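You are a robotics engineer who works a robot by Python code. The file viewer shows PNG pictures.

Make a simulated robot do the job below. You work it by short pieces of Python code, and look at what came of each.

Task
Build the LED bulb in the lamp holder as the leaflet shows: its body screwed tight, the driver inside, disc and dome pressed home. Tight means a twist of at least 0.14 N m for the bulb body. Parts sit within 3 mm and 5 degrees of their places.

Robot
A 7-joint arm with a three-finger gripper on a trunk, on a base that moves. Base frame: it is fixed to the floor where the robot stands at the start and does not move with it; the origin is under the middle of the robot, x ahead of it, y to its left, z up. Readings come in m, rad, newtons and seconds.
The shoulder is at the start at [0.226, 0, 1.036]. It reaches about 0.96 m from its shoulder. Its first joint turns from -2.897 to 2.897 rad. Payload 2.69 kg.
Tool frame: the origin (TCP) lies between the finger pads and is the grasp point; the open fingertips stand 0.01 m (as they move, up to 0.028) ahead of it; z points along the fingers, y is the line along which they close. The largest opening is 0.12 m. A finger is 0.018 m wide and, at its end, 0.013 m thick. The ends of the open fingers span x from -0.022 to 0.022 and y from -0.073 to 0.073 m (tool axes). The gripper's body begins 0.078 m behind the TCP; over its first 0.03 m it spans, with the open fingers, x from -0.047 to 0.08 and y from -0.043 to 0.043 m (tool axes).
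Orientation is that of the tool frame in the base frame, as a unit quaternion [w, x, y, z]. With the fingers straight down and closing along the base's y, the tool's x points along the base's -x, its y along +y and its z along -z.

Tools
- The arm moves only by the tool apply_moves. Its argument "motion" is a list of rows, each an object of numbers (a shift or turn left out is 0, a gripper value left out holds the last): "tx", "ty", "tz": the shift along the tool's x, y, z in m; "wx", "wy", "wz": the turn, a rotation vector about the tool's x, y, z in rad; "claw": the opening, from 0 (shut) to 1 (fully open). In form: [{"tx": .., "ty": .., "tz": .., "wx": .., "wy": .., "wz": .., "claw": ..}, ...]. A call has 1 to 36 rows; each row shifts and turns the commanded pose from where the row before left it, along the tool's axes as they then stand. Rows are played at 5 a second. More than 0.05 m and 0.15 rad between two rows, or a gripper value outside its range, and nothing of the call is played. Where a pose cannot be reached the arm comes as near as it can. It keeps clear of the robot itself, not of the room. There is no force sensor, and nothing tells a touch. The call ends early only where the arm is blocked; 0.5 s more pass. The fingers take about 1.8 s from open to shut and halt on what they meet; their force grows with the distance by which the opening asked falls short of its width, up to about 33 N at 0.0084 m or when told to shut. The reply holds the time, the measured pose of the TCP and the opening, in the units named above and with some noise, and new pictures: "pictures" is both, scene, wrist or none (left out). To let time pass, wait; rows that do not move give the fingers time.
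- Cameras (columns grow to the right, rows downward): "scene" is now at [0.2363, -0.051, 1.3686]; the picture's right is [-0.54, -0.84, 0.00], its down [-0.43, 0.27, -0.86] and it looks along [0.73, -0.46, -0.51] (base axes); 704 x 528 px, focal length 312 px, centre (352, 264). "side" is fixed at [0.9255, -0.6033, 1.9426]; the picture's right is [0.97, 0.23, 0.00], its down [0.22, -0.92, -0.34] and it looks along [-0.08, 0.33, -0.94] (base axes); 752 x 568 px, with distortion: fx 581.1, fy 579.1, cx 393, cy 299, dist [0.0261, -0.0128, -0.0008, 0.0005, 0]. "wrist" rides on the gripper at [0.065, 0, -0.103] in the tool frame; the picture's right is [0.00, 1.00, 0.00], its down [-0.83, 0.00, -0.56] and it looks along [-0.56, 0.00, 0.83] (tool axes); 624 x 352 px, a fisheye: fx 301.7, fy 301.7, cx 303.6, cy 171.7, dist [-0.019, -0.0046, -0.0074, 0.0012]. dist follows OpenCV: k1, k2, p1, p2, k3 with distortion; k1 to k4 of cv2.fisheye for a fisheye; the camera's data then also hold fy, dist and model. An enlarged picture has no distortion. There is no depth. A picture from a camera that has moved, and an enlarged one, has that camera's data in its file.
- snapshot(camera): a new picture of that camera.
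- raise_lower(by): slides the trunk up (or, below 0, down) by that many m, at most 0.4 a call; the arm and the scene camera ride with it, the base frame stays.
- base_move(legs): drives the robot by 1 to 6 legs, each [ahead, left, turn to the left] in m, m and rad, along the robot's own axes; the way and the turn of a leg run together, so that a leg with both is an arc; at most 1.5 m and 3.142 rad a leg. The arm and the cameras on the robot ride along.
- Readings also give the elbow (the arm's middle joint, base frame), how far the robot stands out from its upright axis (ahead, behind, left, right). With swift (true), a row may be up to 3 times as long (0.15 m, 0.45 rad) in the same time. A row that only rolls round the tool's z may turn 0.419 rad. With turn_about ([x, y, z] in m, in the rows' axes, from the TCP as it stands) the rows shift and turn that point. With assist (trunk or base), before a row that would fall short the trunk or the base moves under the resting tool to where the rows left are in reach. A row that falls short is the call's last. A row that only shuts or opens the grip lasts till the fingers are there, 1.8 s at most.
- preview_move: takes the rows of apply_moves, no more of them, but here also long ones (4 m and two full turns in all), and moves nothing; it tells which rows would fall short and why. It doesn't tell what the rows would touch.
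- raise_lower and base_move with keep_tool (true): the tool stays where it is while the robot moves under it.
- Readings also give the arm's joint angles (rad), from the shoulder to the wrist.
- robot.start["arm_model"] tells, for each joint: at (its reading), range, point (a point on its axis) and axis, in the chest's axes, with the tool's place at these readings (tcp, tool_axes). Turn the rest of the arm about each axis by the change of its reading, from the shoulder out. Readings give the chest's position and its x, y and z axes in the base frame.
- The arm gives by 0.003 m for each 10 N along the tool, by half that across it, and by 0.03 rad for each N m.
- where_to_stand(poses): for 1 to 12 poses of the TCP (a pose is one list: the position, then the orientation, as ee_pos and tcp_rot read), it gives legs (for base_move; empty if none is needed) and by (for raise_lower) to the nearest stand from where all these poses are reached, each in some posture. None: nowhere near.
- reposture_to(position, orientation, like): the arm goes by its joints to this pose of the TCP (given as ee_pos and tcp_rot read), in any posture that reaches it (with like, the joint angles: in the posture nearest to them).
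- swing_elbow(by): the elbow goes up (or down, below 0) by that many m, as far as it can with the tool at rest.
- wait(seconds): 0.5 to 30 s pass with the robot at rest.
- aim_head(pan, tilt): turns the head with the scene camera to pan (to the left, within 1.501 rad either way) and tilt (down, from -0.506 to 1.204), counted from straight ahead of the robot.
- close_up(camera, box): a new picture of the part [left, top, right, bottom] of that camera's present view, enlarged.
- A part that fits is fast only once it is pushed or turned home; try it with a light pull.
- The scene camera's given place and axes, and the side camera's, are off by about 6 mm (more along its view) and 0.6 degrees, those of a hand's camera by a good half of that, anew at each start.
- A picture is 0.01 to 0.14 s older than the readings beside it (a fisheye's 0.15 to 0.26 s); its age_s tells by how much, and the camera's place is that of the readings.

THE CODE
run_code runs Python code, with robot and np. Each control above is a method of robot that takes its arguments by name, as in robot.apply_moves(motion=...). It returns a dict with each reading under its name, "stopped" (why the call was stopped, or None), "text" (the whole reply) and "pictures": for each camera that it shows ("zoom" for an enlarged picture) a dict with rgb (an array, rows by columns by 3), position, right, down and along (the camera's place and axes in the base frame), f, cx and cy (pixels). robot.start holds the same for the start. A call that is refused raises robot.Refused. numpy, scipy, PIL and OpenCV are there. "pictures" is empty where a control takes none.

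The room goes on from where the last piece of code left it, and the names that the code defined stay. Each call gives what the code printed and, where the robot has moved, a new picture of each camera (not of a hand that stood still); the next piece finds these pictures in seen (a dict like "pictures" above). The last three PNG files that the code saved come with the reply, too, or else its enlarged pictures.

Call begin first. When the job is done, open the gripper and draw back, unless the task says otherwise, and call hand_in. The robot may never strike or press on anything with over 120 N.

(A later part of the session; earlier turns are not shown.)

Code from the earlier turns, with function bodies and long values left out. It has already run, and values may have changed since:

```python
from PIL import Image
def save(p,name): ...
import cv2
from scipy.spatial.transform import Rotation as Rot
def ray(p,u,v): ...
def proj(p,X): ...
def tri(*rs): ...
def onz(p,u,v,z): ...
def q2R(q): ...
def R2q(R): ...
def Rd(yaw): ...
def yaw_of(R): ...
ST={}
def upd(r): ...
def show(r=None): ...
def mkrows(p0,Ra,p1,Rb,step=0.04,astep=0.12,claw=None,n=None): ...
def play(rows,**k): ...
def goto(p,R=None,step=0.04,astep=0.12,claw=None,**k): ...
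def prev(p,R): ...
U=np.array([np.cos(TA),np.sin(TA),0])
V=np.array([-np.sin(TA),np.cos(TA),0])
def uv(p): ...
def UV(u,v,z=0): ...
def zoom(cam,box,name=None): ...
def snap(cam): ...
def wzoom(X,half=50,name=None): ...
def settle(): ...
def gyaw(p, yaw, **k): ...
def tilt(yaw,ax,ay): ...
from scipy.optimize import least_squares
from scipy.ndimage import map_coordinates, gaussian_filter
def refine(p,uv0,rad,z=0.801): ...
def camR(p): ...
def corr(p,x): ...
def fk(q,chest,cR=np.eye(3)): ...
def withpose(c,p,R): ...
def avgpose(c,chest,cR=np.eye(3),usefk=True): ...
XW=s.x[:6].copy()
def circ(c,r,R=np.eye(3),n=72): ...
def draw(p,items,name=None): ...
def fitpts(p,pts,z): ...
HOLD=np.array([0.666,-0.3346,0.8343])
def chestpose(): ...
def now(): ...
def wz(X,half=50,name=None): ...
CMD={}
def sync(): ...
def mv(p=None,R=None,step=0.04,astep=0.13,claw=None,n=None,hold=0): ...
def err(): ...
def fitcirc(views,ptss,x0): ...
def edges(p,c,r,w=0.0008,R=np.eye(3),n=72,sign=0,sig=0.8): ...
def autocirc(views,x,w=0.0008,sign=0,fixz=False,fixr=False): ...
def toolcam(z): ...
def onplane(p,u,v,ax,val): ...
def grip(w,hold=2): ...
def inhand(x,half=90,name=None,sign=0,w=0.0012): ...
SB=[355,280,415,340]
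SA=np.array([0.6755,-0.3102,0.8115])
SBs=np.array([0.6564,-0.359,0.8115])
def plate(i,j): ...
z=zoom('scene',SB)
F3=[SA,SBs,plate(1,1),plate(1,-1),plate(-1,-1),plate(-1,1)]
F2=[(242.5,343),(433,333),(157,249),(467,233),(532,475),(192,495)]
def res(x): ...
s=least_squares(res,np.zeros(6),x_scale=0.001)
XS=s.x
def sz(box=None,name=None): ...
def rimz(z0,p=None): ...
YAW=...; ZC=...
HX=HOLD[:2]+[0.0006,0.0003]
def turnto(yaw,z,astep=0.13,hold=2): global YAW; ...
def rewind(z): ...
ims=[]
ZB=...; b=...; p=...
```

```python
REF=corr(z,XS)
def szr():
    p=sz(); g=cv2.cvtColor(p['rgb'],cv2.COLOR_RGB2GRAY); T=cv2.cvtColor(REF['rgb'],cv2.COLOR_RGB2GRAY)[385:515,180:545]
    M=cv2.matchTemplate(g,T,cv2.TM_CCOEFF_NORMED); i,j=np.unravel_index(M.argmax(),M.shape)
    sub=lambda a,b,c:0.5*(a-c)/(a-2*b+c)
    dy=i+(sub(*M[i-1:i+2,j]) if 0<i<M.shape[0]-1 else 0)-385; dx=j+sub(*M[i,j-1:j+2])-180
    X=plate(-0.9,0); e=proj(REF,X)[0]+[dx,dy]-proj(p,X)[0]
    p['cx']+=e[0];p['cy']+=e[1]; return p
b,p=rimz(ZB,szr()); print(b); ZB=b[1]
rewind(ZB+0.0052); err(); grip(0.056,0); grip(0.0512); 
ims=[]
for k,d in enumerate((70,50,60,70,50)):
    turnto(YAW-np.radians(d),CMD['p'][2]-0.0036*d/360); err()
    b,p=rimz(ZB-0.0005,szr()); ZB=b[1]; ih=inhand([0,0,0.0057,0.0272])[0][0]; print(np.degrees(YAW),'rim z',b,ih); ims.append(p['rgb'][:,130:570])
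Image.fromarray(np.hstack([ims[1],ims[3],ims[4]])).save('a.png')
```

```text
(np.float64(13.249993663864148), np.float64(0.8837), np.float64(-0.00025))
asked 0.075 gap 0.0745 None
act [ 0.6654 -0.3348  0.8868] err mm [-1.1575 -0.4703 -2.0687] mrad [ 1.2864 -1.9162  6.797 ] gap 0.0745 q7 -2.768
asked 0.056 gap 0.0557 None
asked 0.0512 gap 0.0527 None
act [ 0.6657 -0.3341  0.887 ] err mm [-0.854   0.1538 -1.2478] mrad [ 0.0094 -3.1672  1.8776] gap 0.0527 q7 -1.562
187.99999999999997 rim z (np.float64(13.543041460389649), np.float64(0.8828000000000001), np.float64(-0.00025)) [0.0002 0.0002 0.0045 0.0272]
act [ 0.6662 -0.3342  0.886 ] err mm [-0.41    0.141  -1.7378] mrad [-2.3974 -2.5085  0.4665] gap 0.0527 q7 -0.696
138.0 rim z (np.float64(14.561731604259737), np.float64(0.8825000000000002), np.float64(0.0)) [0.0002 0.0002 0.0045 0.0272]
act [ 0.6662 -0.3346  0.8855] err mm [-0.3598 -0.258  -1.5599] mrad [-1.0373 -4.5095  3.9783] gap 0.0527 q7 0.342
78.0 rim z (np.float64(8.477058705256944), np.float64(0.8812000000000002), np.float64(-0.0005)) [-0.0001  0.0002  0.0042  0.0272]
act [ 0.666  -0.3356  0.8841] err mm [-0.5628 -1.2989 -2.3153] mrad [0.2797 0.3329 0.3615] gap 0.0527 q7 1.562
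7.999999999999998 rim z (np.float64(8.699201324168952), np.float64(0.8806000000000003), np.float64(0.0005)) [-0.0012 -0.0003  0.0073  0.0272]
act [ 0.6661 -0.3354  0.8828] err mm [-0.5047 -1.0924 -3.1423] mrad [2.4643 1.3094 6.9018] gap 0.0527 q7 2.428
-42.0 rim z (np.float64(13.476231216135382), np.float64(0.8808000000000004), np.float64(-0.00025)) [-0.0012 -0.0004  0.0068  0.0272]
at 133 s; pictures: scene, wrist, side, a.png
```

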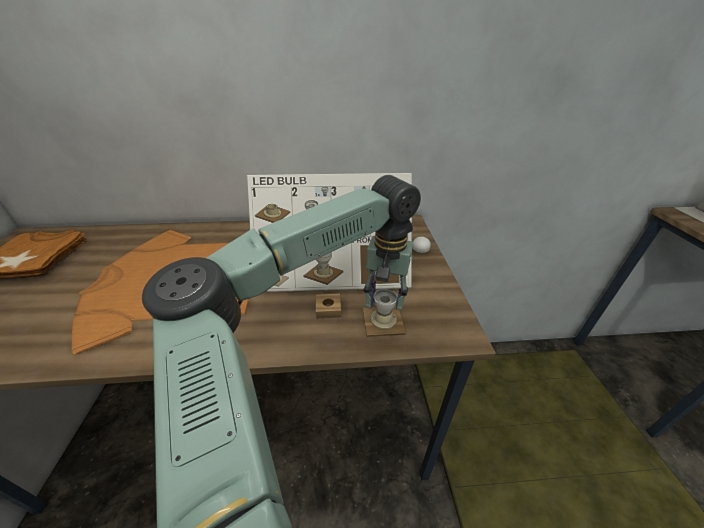

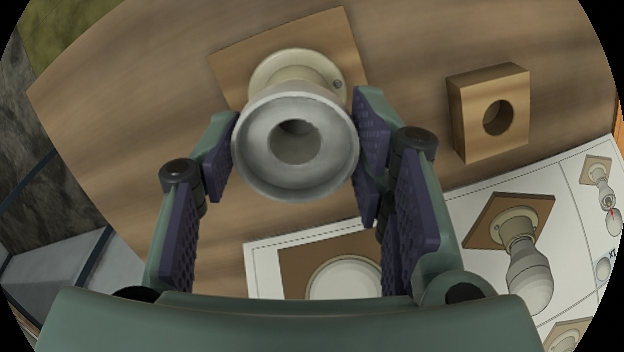

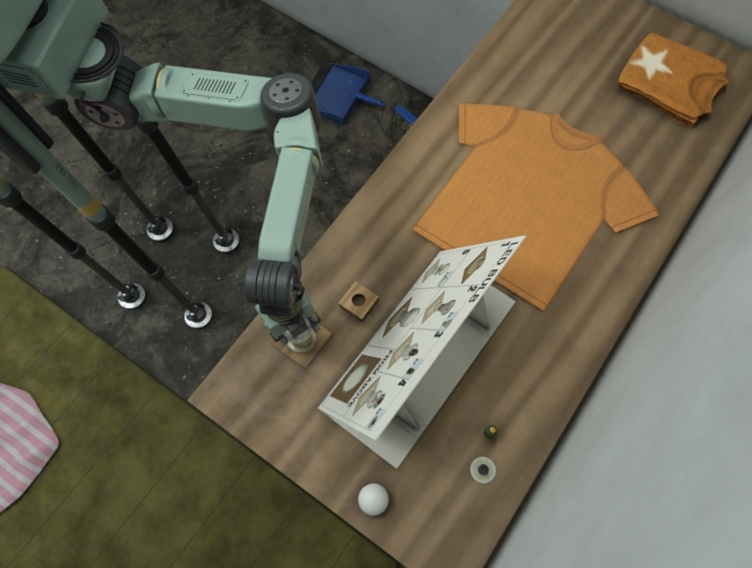

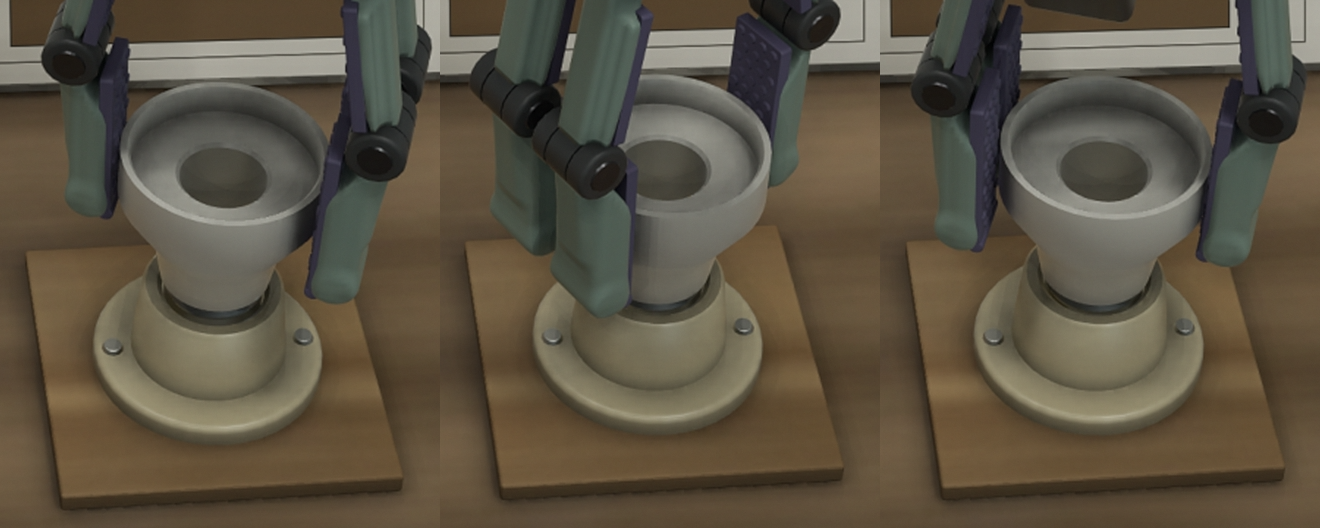

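```python
print(ST['r']['text'])
x,t=inhand([0,0.0002,0.003,0.0272],name='a.png',w=0.0008); print(x)
grip(0.075,2); err(); print(ST['r']['chest position'])
b,p=rimz(ZB,szr()); print(b); save(p,'b.png')
x,t=inhand([0,0.0002,0.003,0.0272],name='c.png',w=0.0008); print(x)
```

```text
time_s: 133.4
ee_pos: [0.6658, -0.3355, 0.8826]
tcp_rot: [-0.001, 0.355, 0.935, 0.001]
finger_gap: 0.0527
joint angles: [-0.138, 1.669, 1.452, 1.567, 1.471, 1.693, 2.428]
elbow: [0.5858, 0.014, 1.0714]
joints allow a turn about the tool's z of: [0.524, -5.585]
trunk travel left (down, up): [-0.609, 0.004]
robot x, y, heading: [0.0029, -0.0011, -0.001]
stands out: [0.714, 0.306, 0.306, 0.383]
chest position: [0.1266, -0.0004, 1.0323]
chest axes: [[1.0, 0.0, 0.0001], [0.0, 1.0, -0.0001], [-0.0001, 0.0001, 1.0]]
head pan, tilt: [-0.45, 0.651]
(array([-0.0001, -0.    ,  0.0028,  0.0272]), np.float64(0.03358633111064449), 72)
asked 0.075 gap 0.0746 None
act [ 0.6661 -0.3355  0.8831] err mm [-0.4687 -1.2449 -2.7777] mrad [1.8437 0.9073 6.7841] gap 0.0746 q7 2.428
[0.1266, -0.0005, 1.0323]
(np.float64(16.3006758123726), np.float64(0.8806000000000004), np.float64(-0.0005))
(array([-0.    , -0.0001,  0.0029,  0.0272]), np.float64(0.03453989459279924), 72)
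at 135 s; pictures: scene, wrist, side, a.png, b.png, c.png
```

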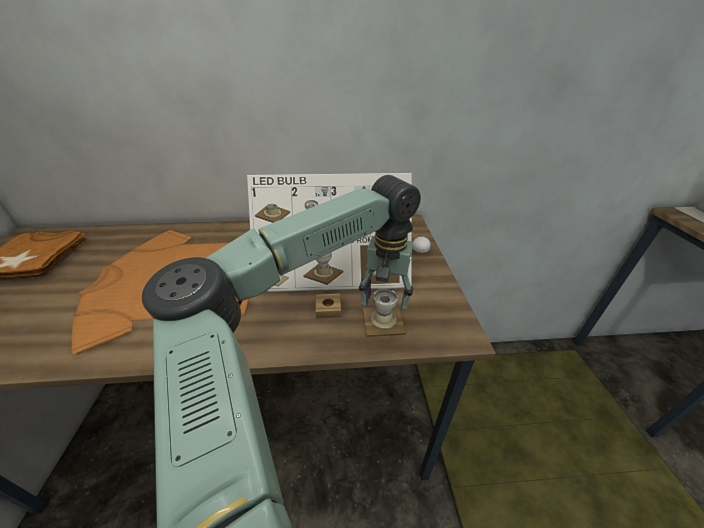

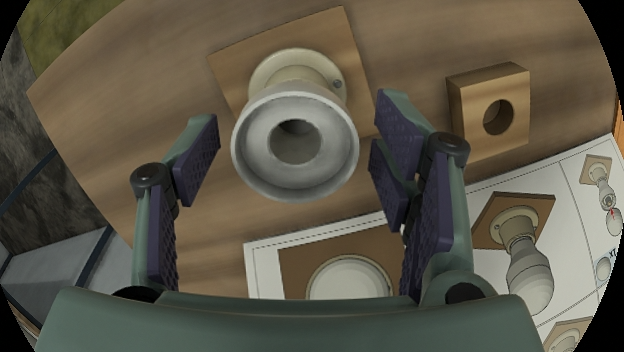

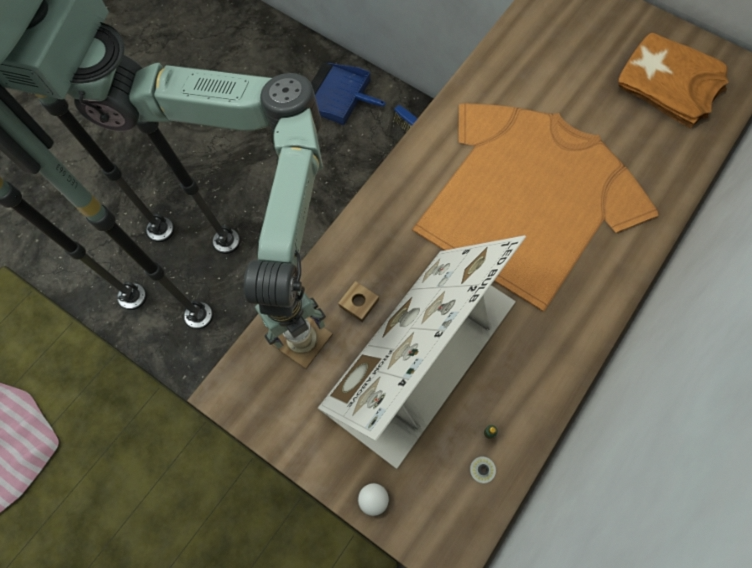

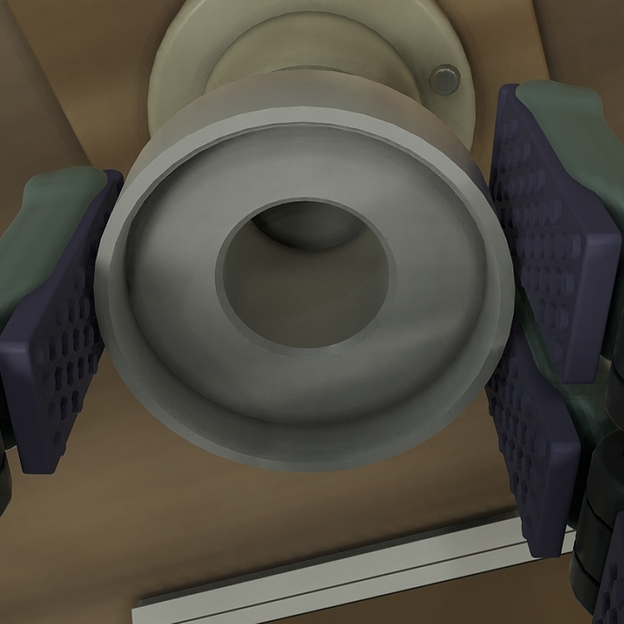

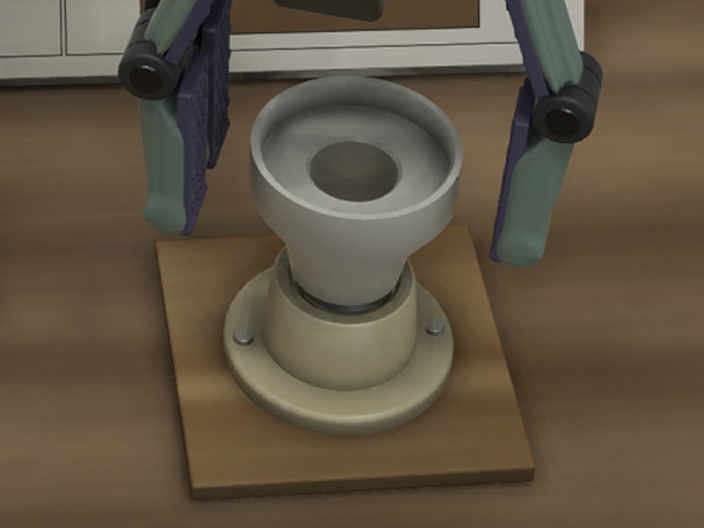

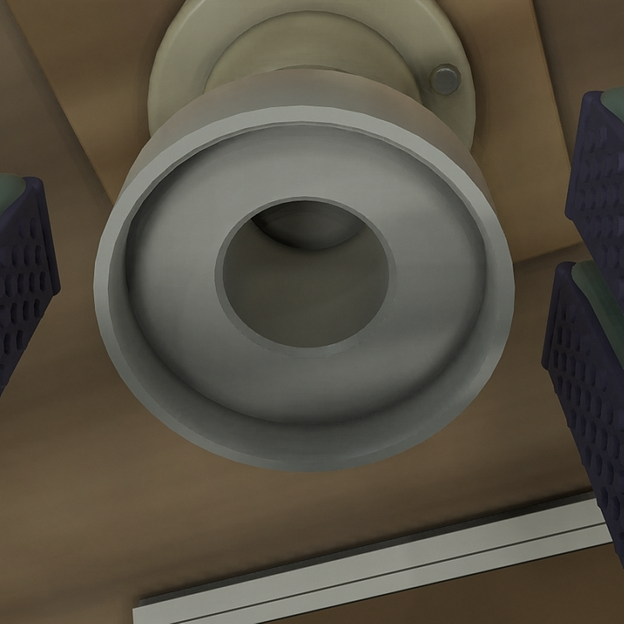

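```python
def facet(t,x,n=720,r=None,w=0.0006):
    r=r or x[3]
    g=gaussian_filter(t['rgb'].astype(float),(0.7,0.7,0)); rs=np.linspace(r-w,r+w,41)
    Q=np.array([proj(t,circ(x[:3],rr,np.eye(3),n)) for rr in rs])
    S=np.stack([map_coordinates(g[...,k],[Q[...,1],Q[...,0]],order=3,mode='nearest') for k in range(3)],-1)
    G=np.linalg.norm(S[2:]-S[:-2],axis=-1); G2=np.clip(G-0.5*G.max(0),0,None)
    rad=(G2*rs[1:-1,None]).sum(0)/G2.sum(0); wt=np.clip(G.max(0)/4,0,1)**2
    from scipy.ndimage import gaussian_filter1d
    d=np.clip(rad-gaussian_filter1d(rad,14,mode='wrap'),-0.00012,0.00012); th=np.linspace(0,2*np.pi,n,endpoint=False)
    return lambda N:(wt*d*np.exp(-1j*N*th)).sum()/wt.sum()*2000
F=facet(t,x[0]); print([(N,round(abs(F(N)),3)) for N in range(12,66,2)])
```

```text
[(12, np.float64(0.005)), (14, np.float64(0.005)), (16, np.float64(0.006)), (18, np.float64(0.006)), (20, np.float64(0.006)), (22, np.float64(0.006)), (24, np.float64(0.006)), (26, np.float64(0.005)), (28, np.float64(0.004)), (30, np.float64(0.003)), (32, np.float64(0.004)), (34, np.float64(0.003)), (36, np.float64(0.001)), (38, np.float64(0.002)), (40, np.float64(0.002)), (42, np.float64(0.001)), (44, np.float64(0.002)), (46, np.float64(0.003)), (48, np.float64(0.024)), (50, np.float64(0.001)), (52, np.float64(0.002)), (54, np.float64(0.002)), (56, np.float64(0.002)), (58, np.float64(0.002)), (60, np.float64(0.002)), (62, np.float64(0.001)), (64, np.float64(0.002))]
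at 135 s; pictures: none, as the robot has not moved
```

```python
sync(); YAW=yaw_of(CMD['R']); HX=HOLD[:2]+[0.0002,0]
turnto(np.radians(5),0.8865); err()
def meas(tag=''):
    x,t=inhand([0,0,ZH[0],0.0272],w=0.0009); ZH[0]=x[0][2]; F=facet(t,x[0])(48)
    ph=-np.degrees(np.angle(F))/48
    print(tag,'cmd yaw %.2f act %.2f'%(np.degrees(YAW),np.degrees(yaw_of(t['R']))),'q7',ST['q'][6],'phase %.2f amp %.3f'%(ph,abs(F)),'c',x[0][:3],'gap',ST['gap']); return ph,t
ZH=[0.006]
meas('free')
for i in range(2):
    turnto(YAW-np.radians(2),CMD['p'][2]); meas('free')
grip(0.056,0); grip(0.0512); meas('grip')
for i in range(6):
    turnto(YAW-np.radians(2),CMD['p'][2]); meas('light')
```

```text
act [ 0.6664 -0.3345  0.8867] err mm [0.1576 0.0561 0.2363] mrad [ 0.39   -4.0702 -4.7603] gap 0.0746 q7 1.616
free cmd yaw 5.00 act 4.73 q7 1.616 phase 1.13 amp 0.021 c [-0.     -0.0005  0.0073] gap 0.0746
free cmd yaw 3.00 act 2.68 q7 1.653 phase -0.84 amp 0.024 c [ 0.     -0.0005  0.0074] gap 0.0746
free cmd yaw 1.00 act 0.85 q7 1.682 phase -3.46 amp 0.004 c [-0.0015 -0.0001  0.01  ] gap 0.0746
asked 0.056 gap 0.0564 None
asked 0.0512 gap 0.0529 None
grip cmd yaw 1.00 act 0.85 q7 1.682 phase 1.26 amp 0.005 c [-0.0008 -0.0002  0.0103] gap 0.0529
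light cmd yaw -1.00 act -1.05 q7 1.714 phase 2.89 amp 0.011 c [-0.0011 -0.0001  0.011 ] gap 0.0529
light cmd yaw -3.00 act -2.87 q7 1.751 phase -0.11 amp 0.003 c [-0.0003 -0.      0.0104] gap 0.0529
light cmd yaw -5.00 act -4.95 q7 1.785 phase -1.21 amp 0.009 c [-0.001  -0.      0.0111] gap 0.0529
light cmd yaw -7.00 act -6.93 q7 1.817 phase 1.53 amp 0.016 c [-0.0005 -0.0001  0.0108] gap 0.0529
light cmd yaw -9.00 act -9.22 q7 1.861 phase 1.08 amp 0.004 c [-0.0005 -0.0002  0.0102] gap 0.0529
light cmd yaw -11.00 act -11.06 q7 1.892 phase 2.76 amp 0.007 c [-0.0003  0.      0.0094] gap 0.0529
at 144 s; pictures: scene, wrist, side, 307_zoom.png, 310_zoom.png, 313_zoom.png
```

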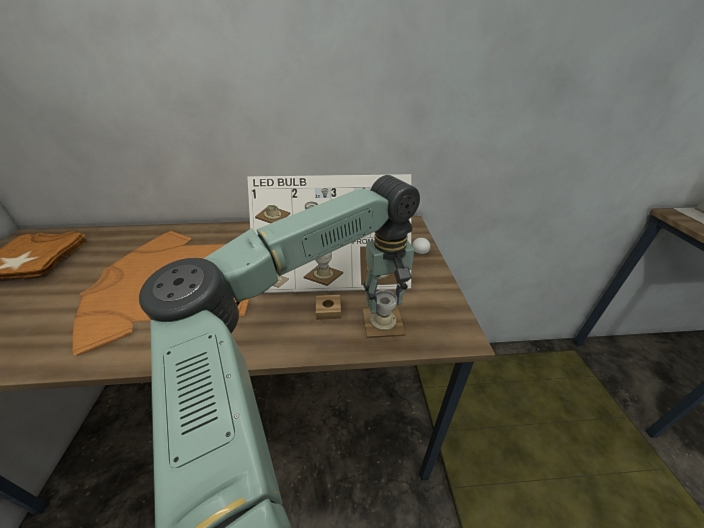

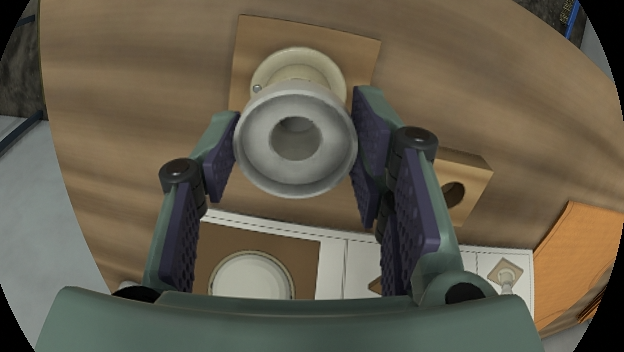

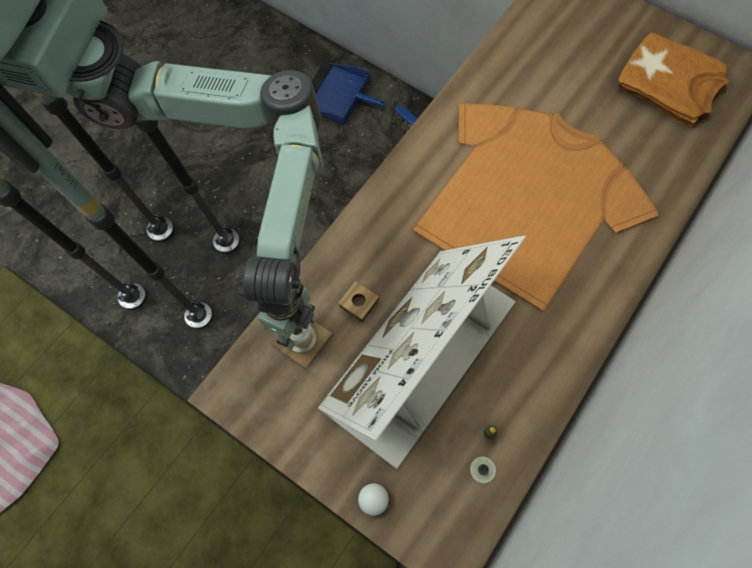

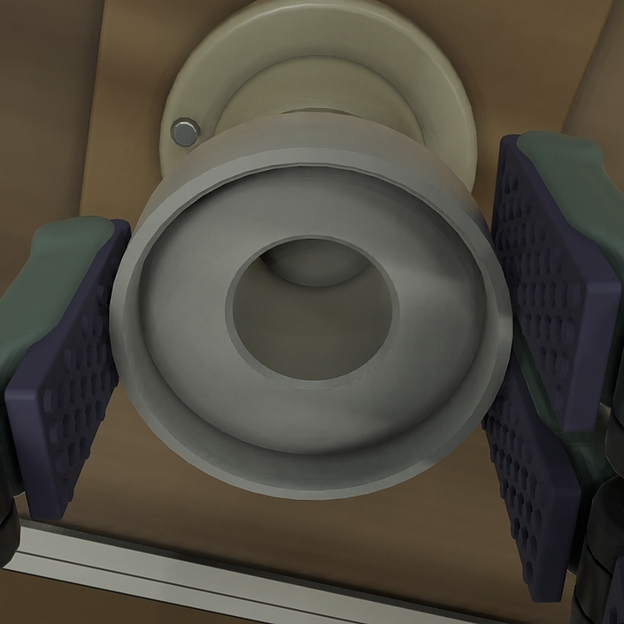

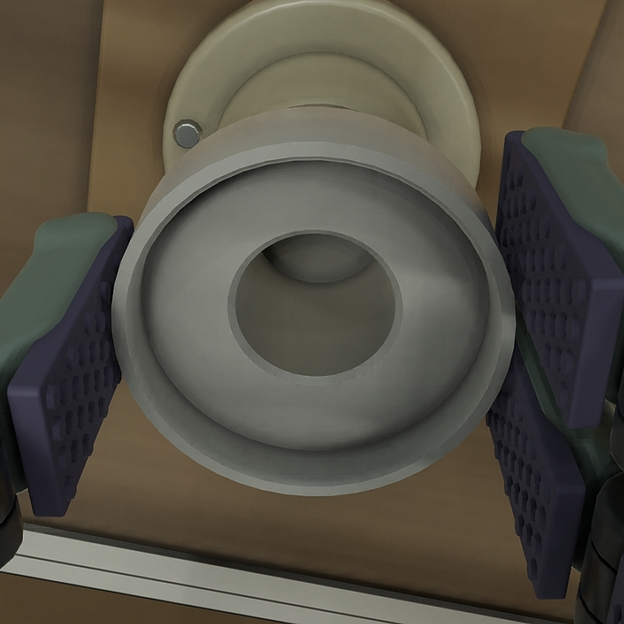

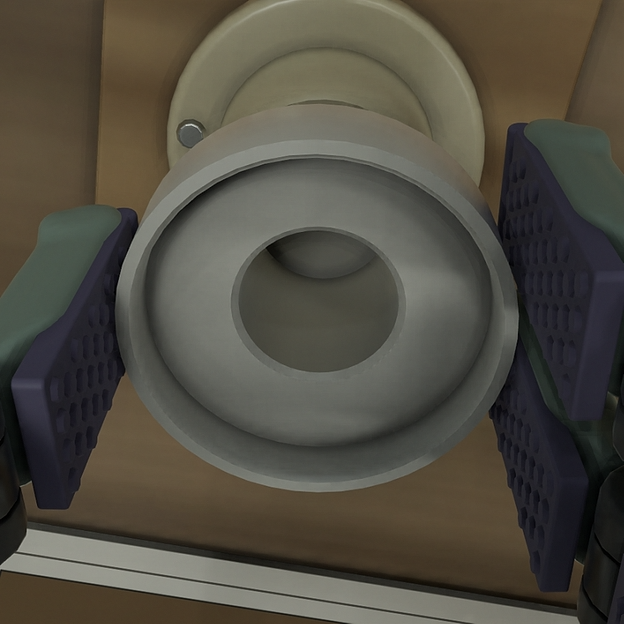

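```python
WB=[206,48,386,228]
LOG=[]
def meas(tag='',z0=0.0073):
    (p,R),w=now(); t=toolcam(zoom('wrist',WB))
    g=gaussian_filter(t['rgb'].astype(float),(0.8,0.8,0)); best=None
    def S(c,rr):
        q=proj(t,circ(c,rr,n=90)); return np.stack([map_coordinates(g[...,k],[q[:,1],q[:,0]],order=1,mode='nearest') for k in range(3)],1)
    for dz in np.arange(-0.002,0.0021,0.0004):
        for dx in np.arange(-0.0006,0.0007,0.0003):
            for dy in np.arange(-0.0006,0.0007,0.0003):
                c=np.array([dx,dy,z0+dz]); s=np.sqrt(np.linalg.norm(S(c,0.0275)-S(c,0.0269),axis=1)).mean()
                if best is None or s>best[0]: best=(s,c)
    x=autocirc([t],np.r_[best[1],0.0272],w=0.0005,fixr=True)
    F=facet(t,x[0])(48); ph=-np.degrees(np.angle(F))/48
    print(tag,'cmd %.2f act %.2f'%(np.degrees(YAW),np.degrees(yaw_of(R))),'phase %.2f amp %.3f'%(ph,abs(F)),'world %.2f'%((ph-np.degrees(YAW))%7.5),'c',x[0][:3],round(x[1],3),'gap',ST['gap'])
    LOG.append((tag,YAW,ph,t,w)); return ph
meas('light')
for i in range(5):
    turnto(YAW-np.radians(2),CMD['p'][2]); meas('light')
grip(0.062); meas('released')
save(LOG[-1][3],'a.png')
```

```text
light cmd -11.00 act -11.06 phase 0.34 amp 0.022 world 3.84 c [-0.0009  0.      0.0075] 0.042 gap 0.0529
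light cmd -13.00 act -13.10 phase -1.62 amp 0.023 world 3.88 c [-0.0011 -0.0001  0.0075] 0.041 gap 0.0529
light cmd -15.00 act -15.08 phase -3.42 amp 0.018 world 4.08 c [-0.0002 -0.0002  0.0075] 0.041 gap 0.0529
light cmd -17.00 act -17.03 phase 1.89 amp 0.018 world 3.89 c [ 0.0005 -0.0002  0.0075] 0.038 gap 0.0522
light cmd -19.00 act -18.85 phase 0.02 amp 0.026 world 4.02 c [ 0.0003 -0.      0.0075] 0.043 gap 0.0522
light cmd -21.00 act -21.06 phase -1.80 amp 0.022 world 4.20 c [-0.0001 -0.      0.0074] 0.041 gap 0.053
asked 0.062 gap 0.0623 None
released cmd -21.00 act -21.11 phase -1.65 amp 0.010 world 4.35 c [ 0.0006 -0.001   0.0052] 0.106 gap 0.0623
at 149 s; pictures: scene, wrist, side, a.png
```

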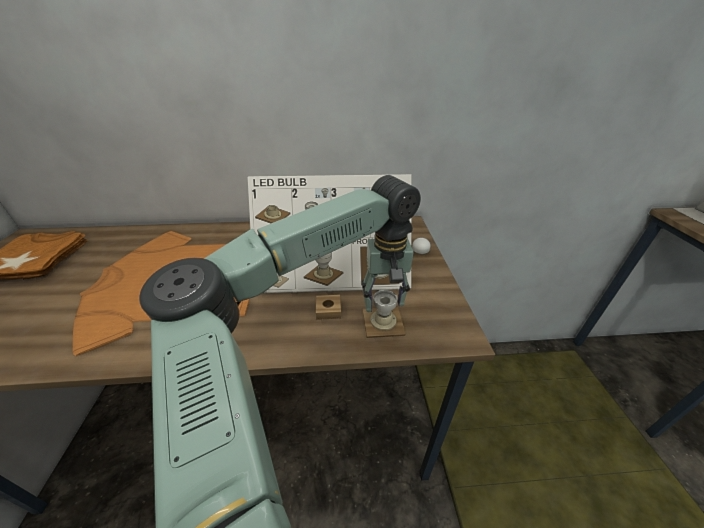

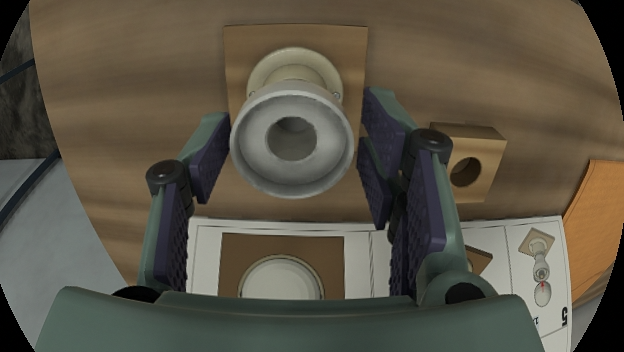

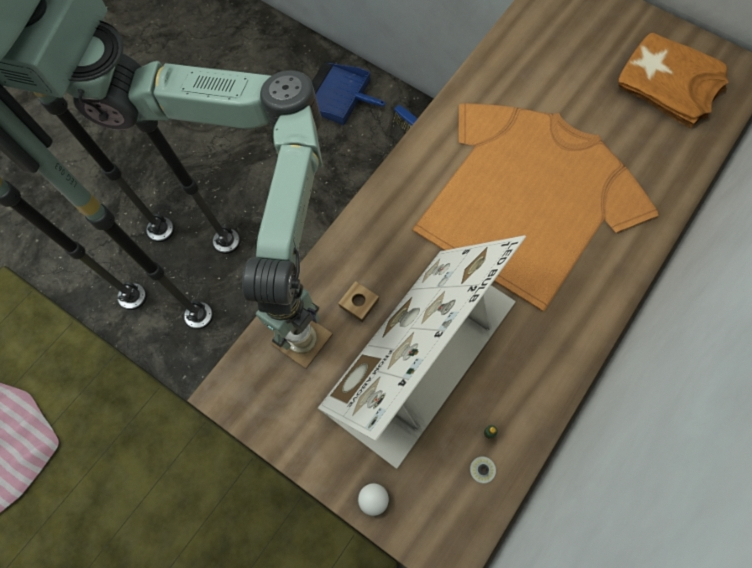

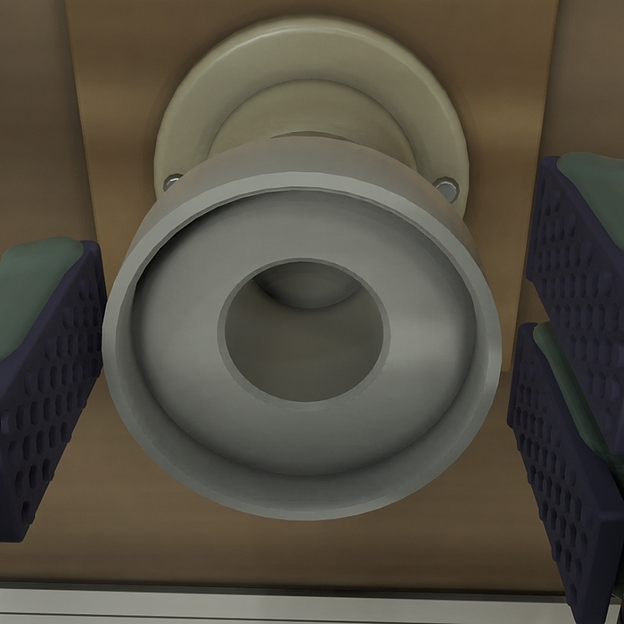

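```python
def meas(tag='',z0=0.0073,wide=False):
    (p,R),w=now(); t=toolcam(zoom('wrist',WB))
    g=gaussian_filter(t['rgb'].astype(float),(1.0,1.0,0)); best=None
    def S(c,rr):
        q=proj(t,circ(c,rr,n=90)); return np.stack([map_coordinates(g[...,k],[q[:,1],q[:,0]],order=1,mode='nearest') for k in range(3)],1)
    m=0.002 if wide else 0.0012
    for dz in np.arange(-0.002,0.0021,0.0005):
        for dx in np.arange(-m,m+1e-4,0.0004):
            for dy in np.arange(-m,m+1e-4,0.0004):
                c=np.array([dx,dy,z0+dz]); s=np.sqrt(np.linalg.norm(S(c,0.0275)-S(c,0.0269),axis=1)).mean()
                if best is None or s>best[0]: best=(s,c)
    x=autocirc([t],np.r_[best[1],0.0272],w=0.0006,fixr=True)
    F=facet(t,x[0])(48); ph=-np.degrees(np.angle(F))/48
    print(tag,'cmd %.2f act %.2f'%(np.degrees(YAW),np.degrees(yaw_of(R))),'phase %.2f amp %.3f'%(ph,abs(F)),'world %.2f'%((ph-np.degrees(YAW))%7.5),'c',x[0][:3],round(x[1],3),'gap',ST['gap'])
    LOG.append((tag,YAW,ph,t,w)); return x[0]
grip(0.07); c=meas('free',wide=True); err()
turnto(np.radians(10),0.8865); c=meas('free',wide=True); err()
# re-centre on the body
d=CMD['R']@np.array([c[0],c[1],0]); CMD['p']=CMD['p']-d
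turnto(np.radians(8),0.8865); meas('free',wide=True); err()
turnto(np.radians(6),0.8865); meas('free',wide=True)
```

```text
asked 0.07 gap 0.0697 None
free cmd -21.00 act -21.07 phase -1.95 amp 0.023 world 4.05 c [-0.0011 -0.0013  0.0075] 0.027 gap 0.0697
act [ 0.6658 -0.3331  0.8868] err mm [-0.3777  1.4738  0.3315] mrad [ 0.1106 -6.273  -1.2496] gap 0.0697 q7 2.063
free cmd 10.00 act 9.85 phase -1.15 amp 0.024 world 3.85 c [ 0.0002 -0.0008  0.0072] 0.025 gap 0.0697
act [ 0.667  -0.3335  0.8869] err mm [0.8382 1.0982 0.4138] mrad [-1.0958 -4.2213 -2.62  ] gap 0.0697 q7 1.529
free cmd 8.00 act 7.64 phase -3.02 amp 0.023 world 3.98 c [-0.0005  0.0001  0.007 ] 0.026 gap 0.0697
act [ 0.6663 -0.3347  0.8869] err mm [ 0.1218 -0.0888  0.4072] mrad [-1.161  -4.015  -6.3513] gap 0.0697 q7 1.566
free cmd 6.00 act 5.91 phase 2.60 amp 0.023 world 4.10 c [0.0001 0.0006 0.0071] 0.027 gap 0.0697
at 152 s; pictures: scene, wrist, side, 342_zoom.png, 346_zoom.png, 350_zoom.png
```

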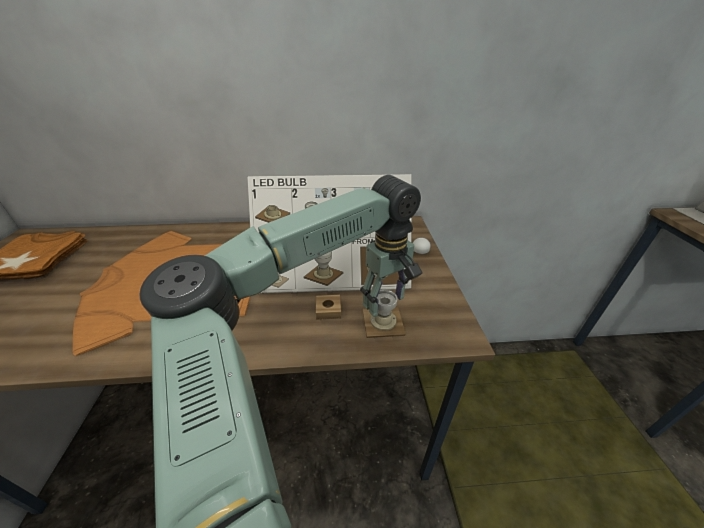

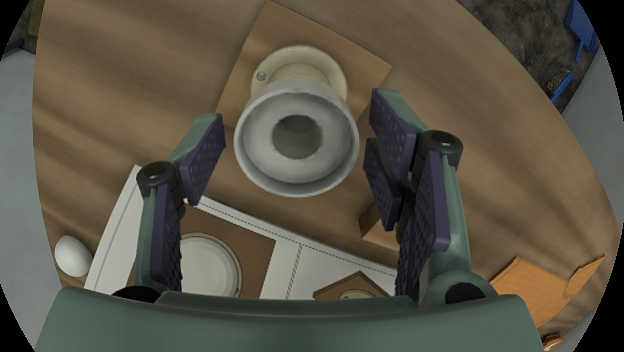

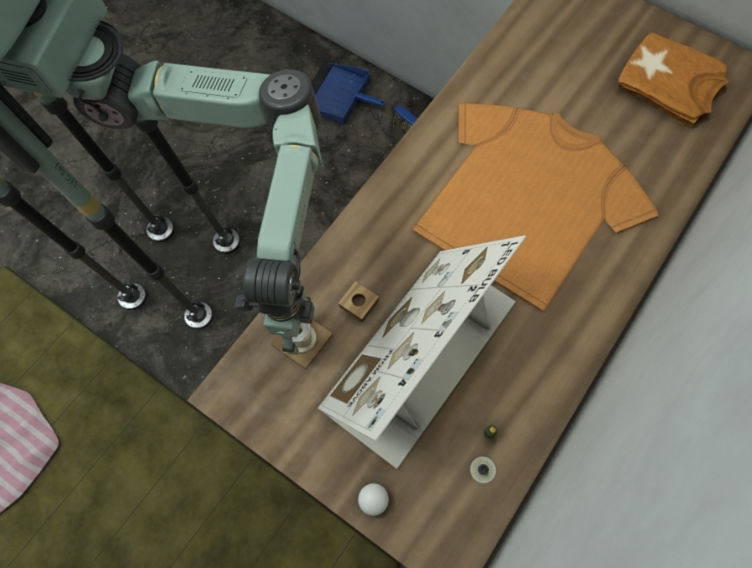

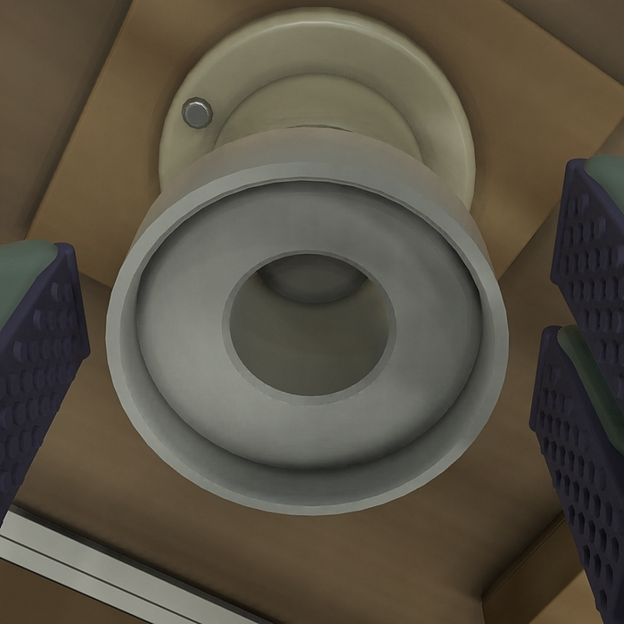

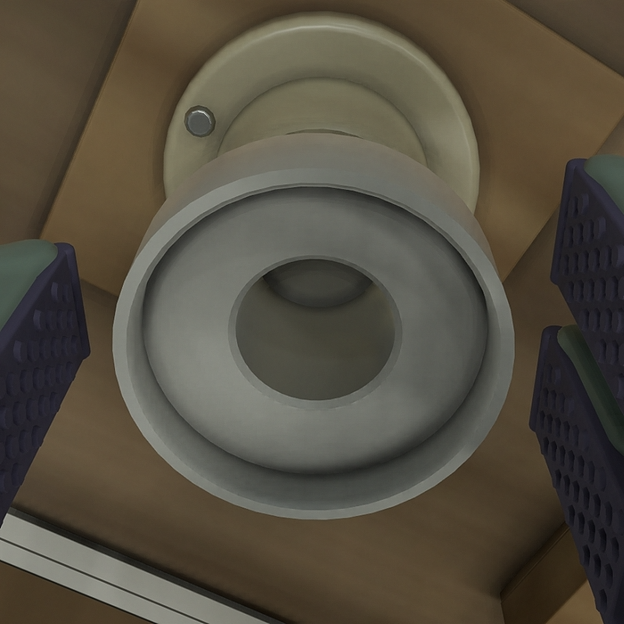

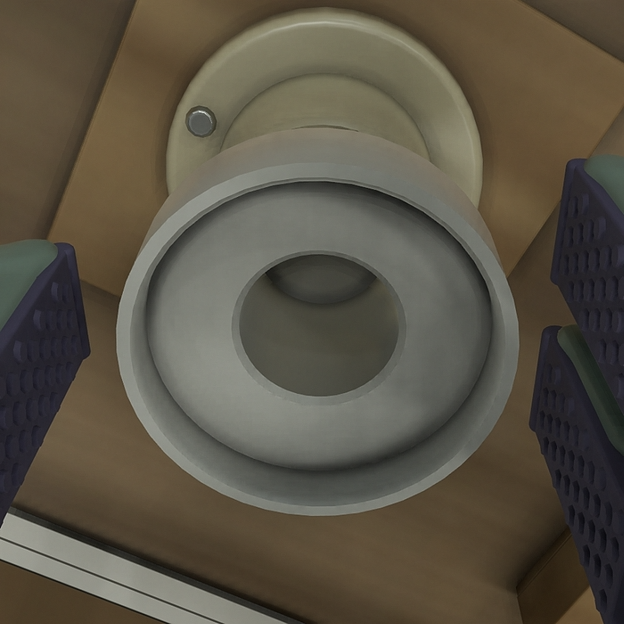

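```python
grip(0.056,0); grip(0.049); meas('grip')
for i in range(7):
    turnto(YAW-np.radians(2),CMD['p'][2]); meas('medium')
save(LOG[-1][3],'a.png'); save(szr(),'b.png')
```

```text
asked 0.056 gap 0.0564 None
asked 0.049 gap 0.0528 None
grip cmd 6.00 act 6.01 phase 2.37 amp 0.019 world 3.87 c [ 0.0003 -0.0001  0.0071] 0.027 gap 0.0528
medium cmd 4.00 act 4.46 phase 2.18 amp 0.019 world 5.68 c [ 0.0004 -0.0001  0.0071] 0.027 gap 0.0528
medium cmd 2.00 act 2.41 phase 1.96 amp 0.020 world 7.46 c [ 0.0002 -0.0001  0.0072] 0.029 gap 0.0528
medium cmd 0.00 act 0.51 phase 1.93 amp 0.019 world 1.93 c [ 0.0002 -0.0001  0.0072] 0.05 gap 0.0528
medium cmd -2.00 act -1.62 phase 0.74 amp 0.024 world 2.74 c [0.0006 0.     0.0071] 0.026 gap 0.0528
medium cmd -4.00 act -3.75 phase -0.32 amp 0.025 world 3.68 c [0.     0.0001 0.0071] 0.026 gap 0.0528
medium cmd -6.00 act -5.83 phase -1.31 amp 0.024 world 4.69 c [0.0002 0.0001 0.007 ] 0.029 gap 0.0528
medium cmd -8.00 act -7.86 phase -1.35 amp 0.024 world 6.65 c [0.0002 0.0001 0.0071] 0.027 gap 0.0528
at 159 s; pictures: scene, wrist, side, a.png, b.png
```

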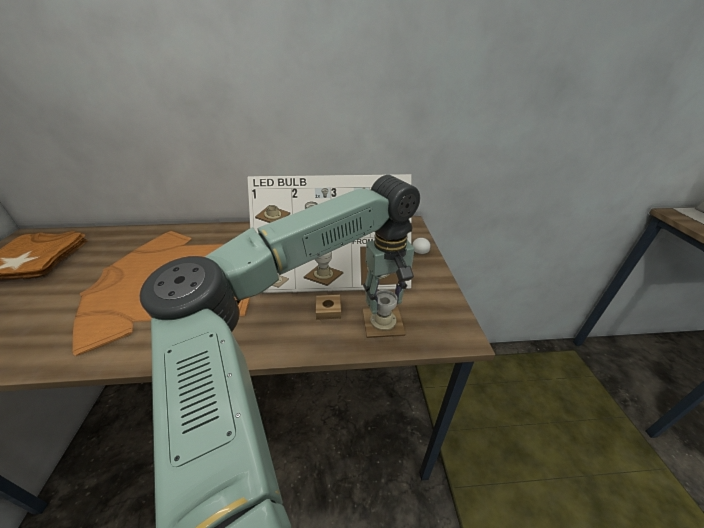

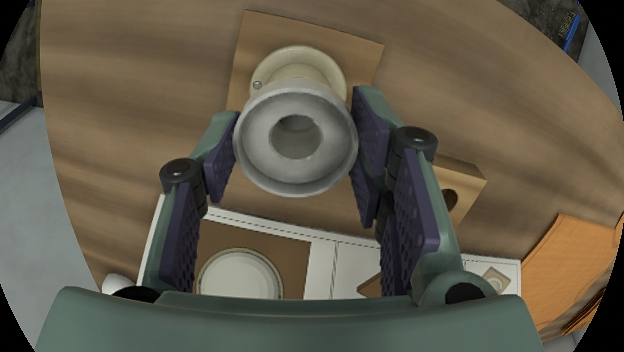

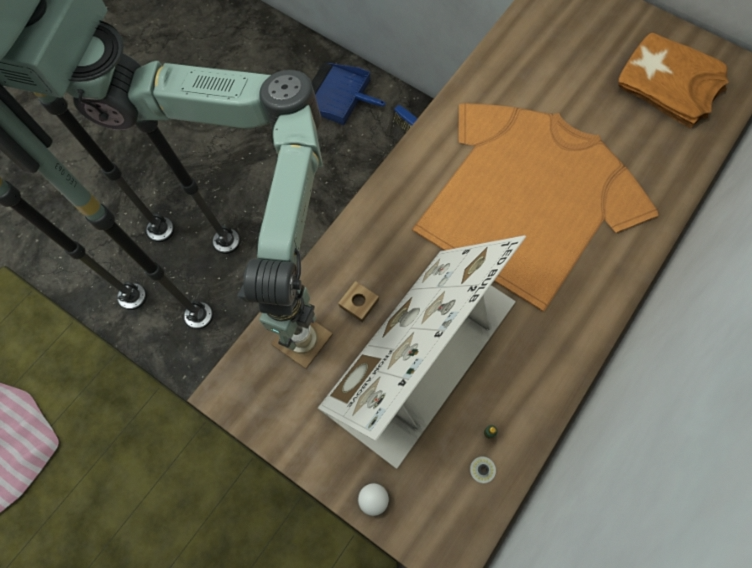

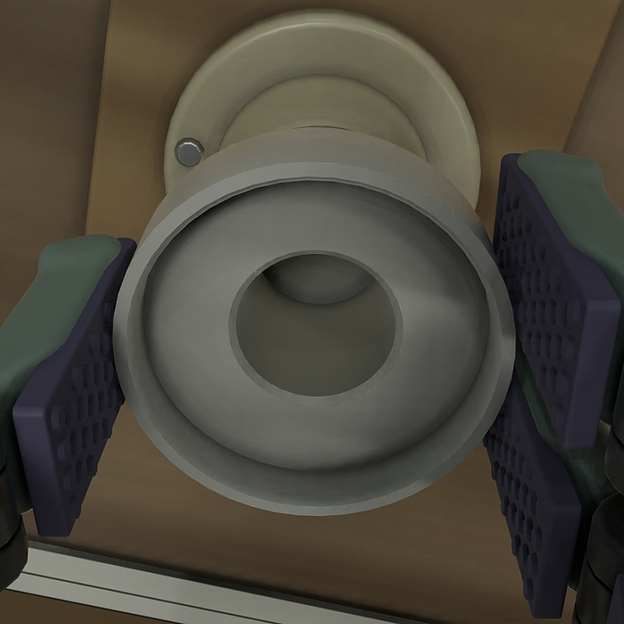

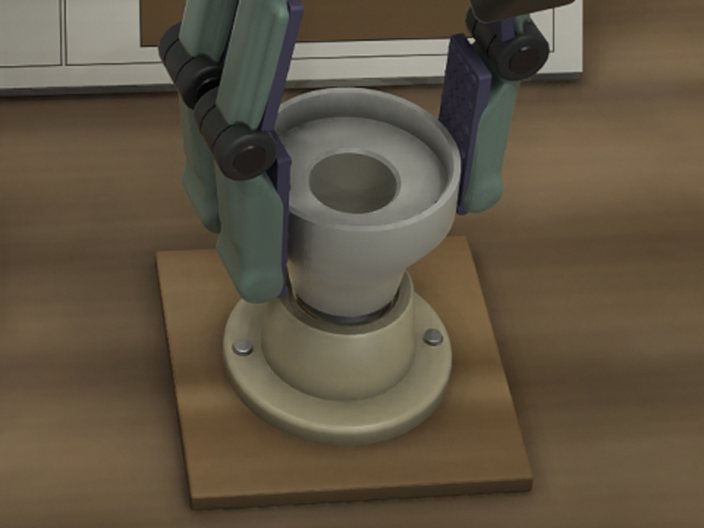

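```python
for i in range(9):
    turnto(YAW-np.radians(2.5),CMD['p'][2]); meas('medium')
grip(0.068); meas('released',wide=True)
save(LOG[-1][3],'a.png'); p=szr(); save(p,'b.png'); print(rimz(ZB,p)[0])
```

```text
medium cmd -10.50 act -10.13 phase -2.63 amp 0.020 world 0.37 c [0.0003 0.0002 0.0071] 0.026 gap 0.0528
medium cmd -13.00 act -12.74 phase 1.90 amp 0.023 world 7.40 c [0.0001 0.0003 0.007 ] 0.03 gap 0.0528
medium cmd -15.50 act -15.44 phase -0.51 amp 0.022 world 7.49 c [-0.0005  0.0003  0.007 ] 0.029 gap 0.0528
medium cmd -18.00 act -17.71 phase -2.97 amp 0.022 world 0.03 c [-0.0006  0.0002  0.0069] 0.027 gap 0.0528
medium cmd -20.50 act -20.02 phase 2.14 amp 0.021 world 0.14 c [-0.0009  0.0002  0.0069] 0.027 gap 0.0528
medium cmd -23.00 act -22.81 phase -0.57 amp 0.021 world 7.43 c [-0.0014  0.0001  0.0071] 0.028 gap 0.0522
medium cmd -25.50 act -25.06 phase -2.73 amp 0.022 world 0.27 c [-0.0016 -0.      0.0069] 0.027 gap 0.0522
medium cmd -28.00 act -27.61 phase 2.17 amp 0.024 world 0.17 c [-0.0016 -0.0002  0.0069] 0.028 gap 0.0528
medium cmd -30.50 act -30.39 phase -0.86 amp 0.023 world 7.14 c [-0.0005 -0.0001  0.0073] 0.028 gap 0.0528
asked 0.068 gap 0.068 None
released cmd -30.50 act -30.91 phase -1.34 amp 0.023 world 6.66 c [-0.0006 -0.0001  0.0073] 0.029 gap 0.068
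(np.float64(17.599559189190124), np.float64(0.8805000000000004), np.float64(-0.00025))
at 167 s; pictures: scene, wrist, side, a.png, b.png
```

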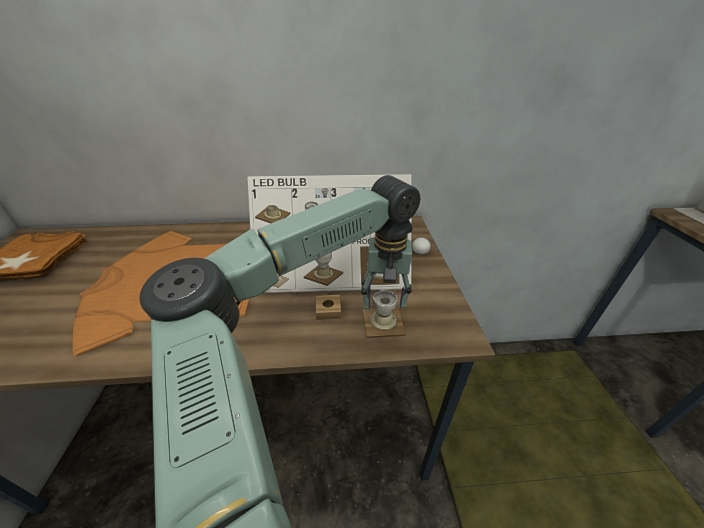

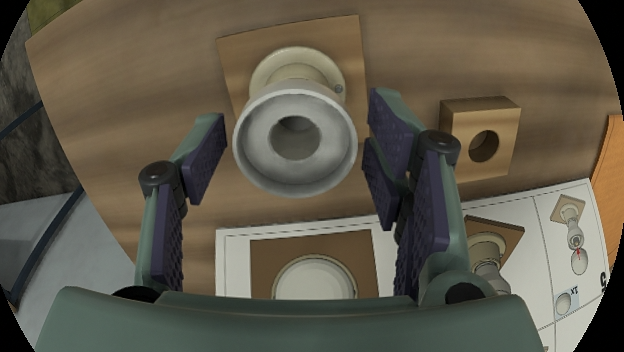

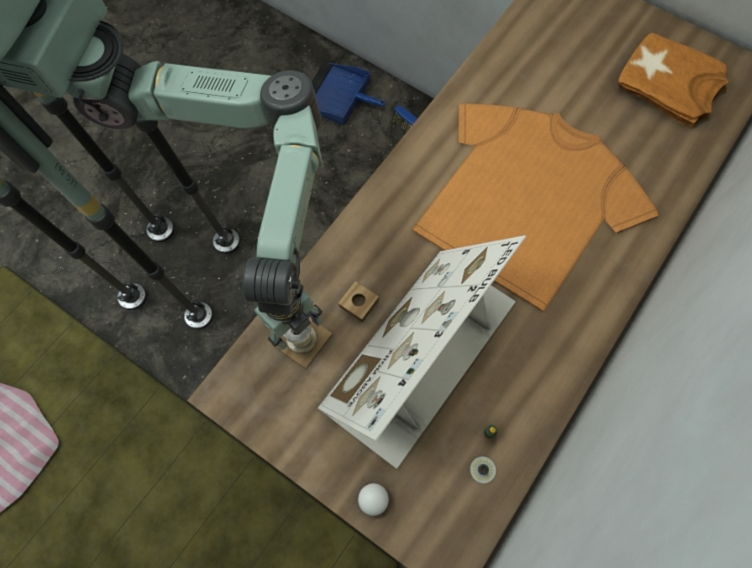

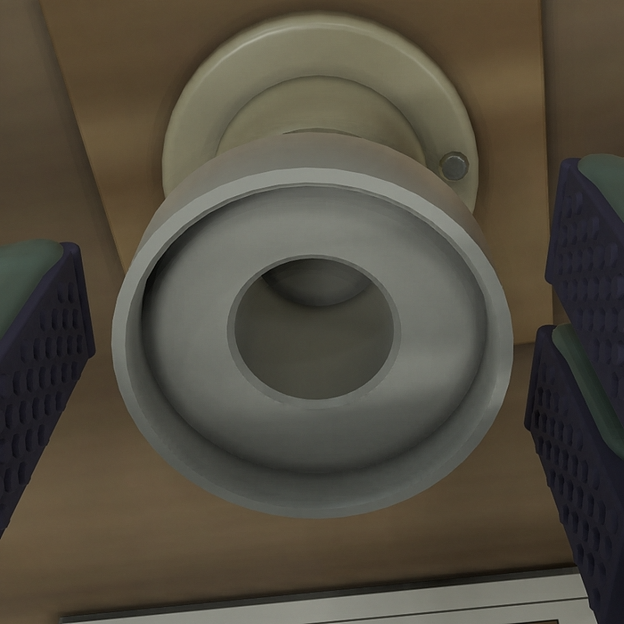

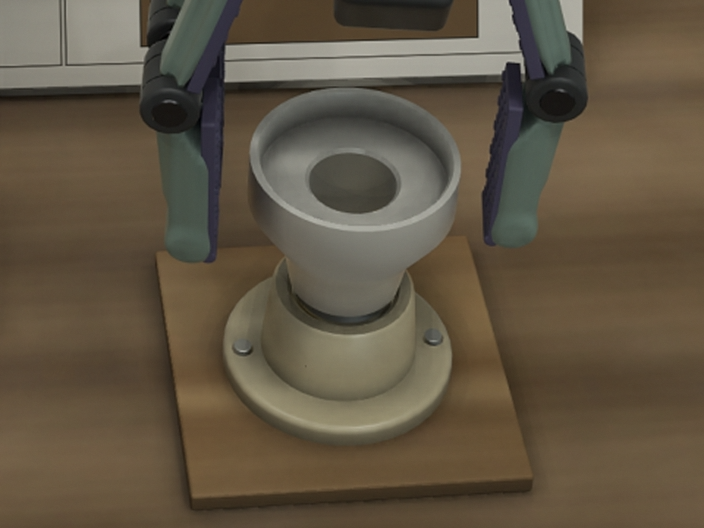

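```python
grip(0.08,0)
mv([HOLD[0],HOLD[1],0.95],step=0.02)
YAW=np.radians(-30.5)
BT=[]
for yd in (-22,158):
    turnto(np.radians(yd),0.95); err(); BT.append(wz([HOLD[0],HOLD[1],0.875],65))
xb=autocirc(BT,[HOLD[0],HOLD[1],0.8803,0.0272]); print('rim',xb)
print('chamfer',autocirc(BT,[HOLD[0],HOLD[1],0.8722,0.0125],w=0.0005))
mv([0.60,-0.35,1.08],Rd(np.radians(205)))
settle(); (p,R),w=now(); W1=corr(withpose(w,p,R),XW)
pk=wz([-0.25,-0.68,0.1],110,'a.png')
pk2=zoom('side',[0,330,200,530],'b.png')
```

```text
asked 0.08 gap 0.08 None
act [ 0.6666 -0.3347  0.9495] err mm [ 0.3569 -0.0977 -0.5008] mrad [-4.2342 -5.8538 -4.7631] gap 0.08 q7 2.114
act [ 0.6672 -0.3343  0.9496] err mm [ 1.0153  0.2622 -0.3726] mrad [ 1.6028 -4.2053 -2.5869] gap 0.08 q7 -0.99
rim (array([ 0.6666, -0.3343,  0.8782,  0.0272]), np.float64(0.10827286238589487), 143)
chamfer (array([ 0.6662, -0.3343,  0.8712,  0.0124]), np.float64(0.028432639378764453), 98)
at 178 s; pictures: scene, wrist, side, a.png, b.png
```

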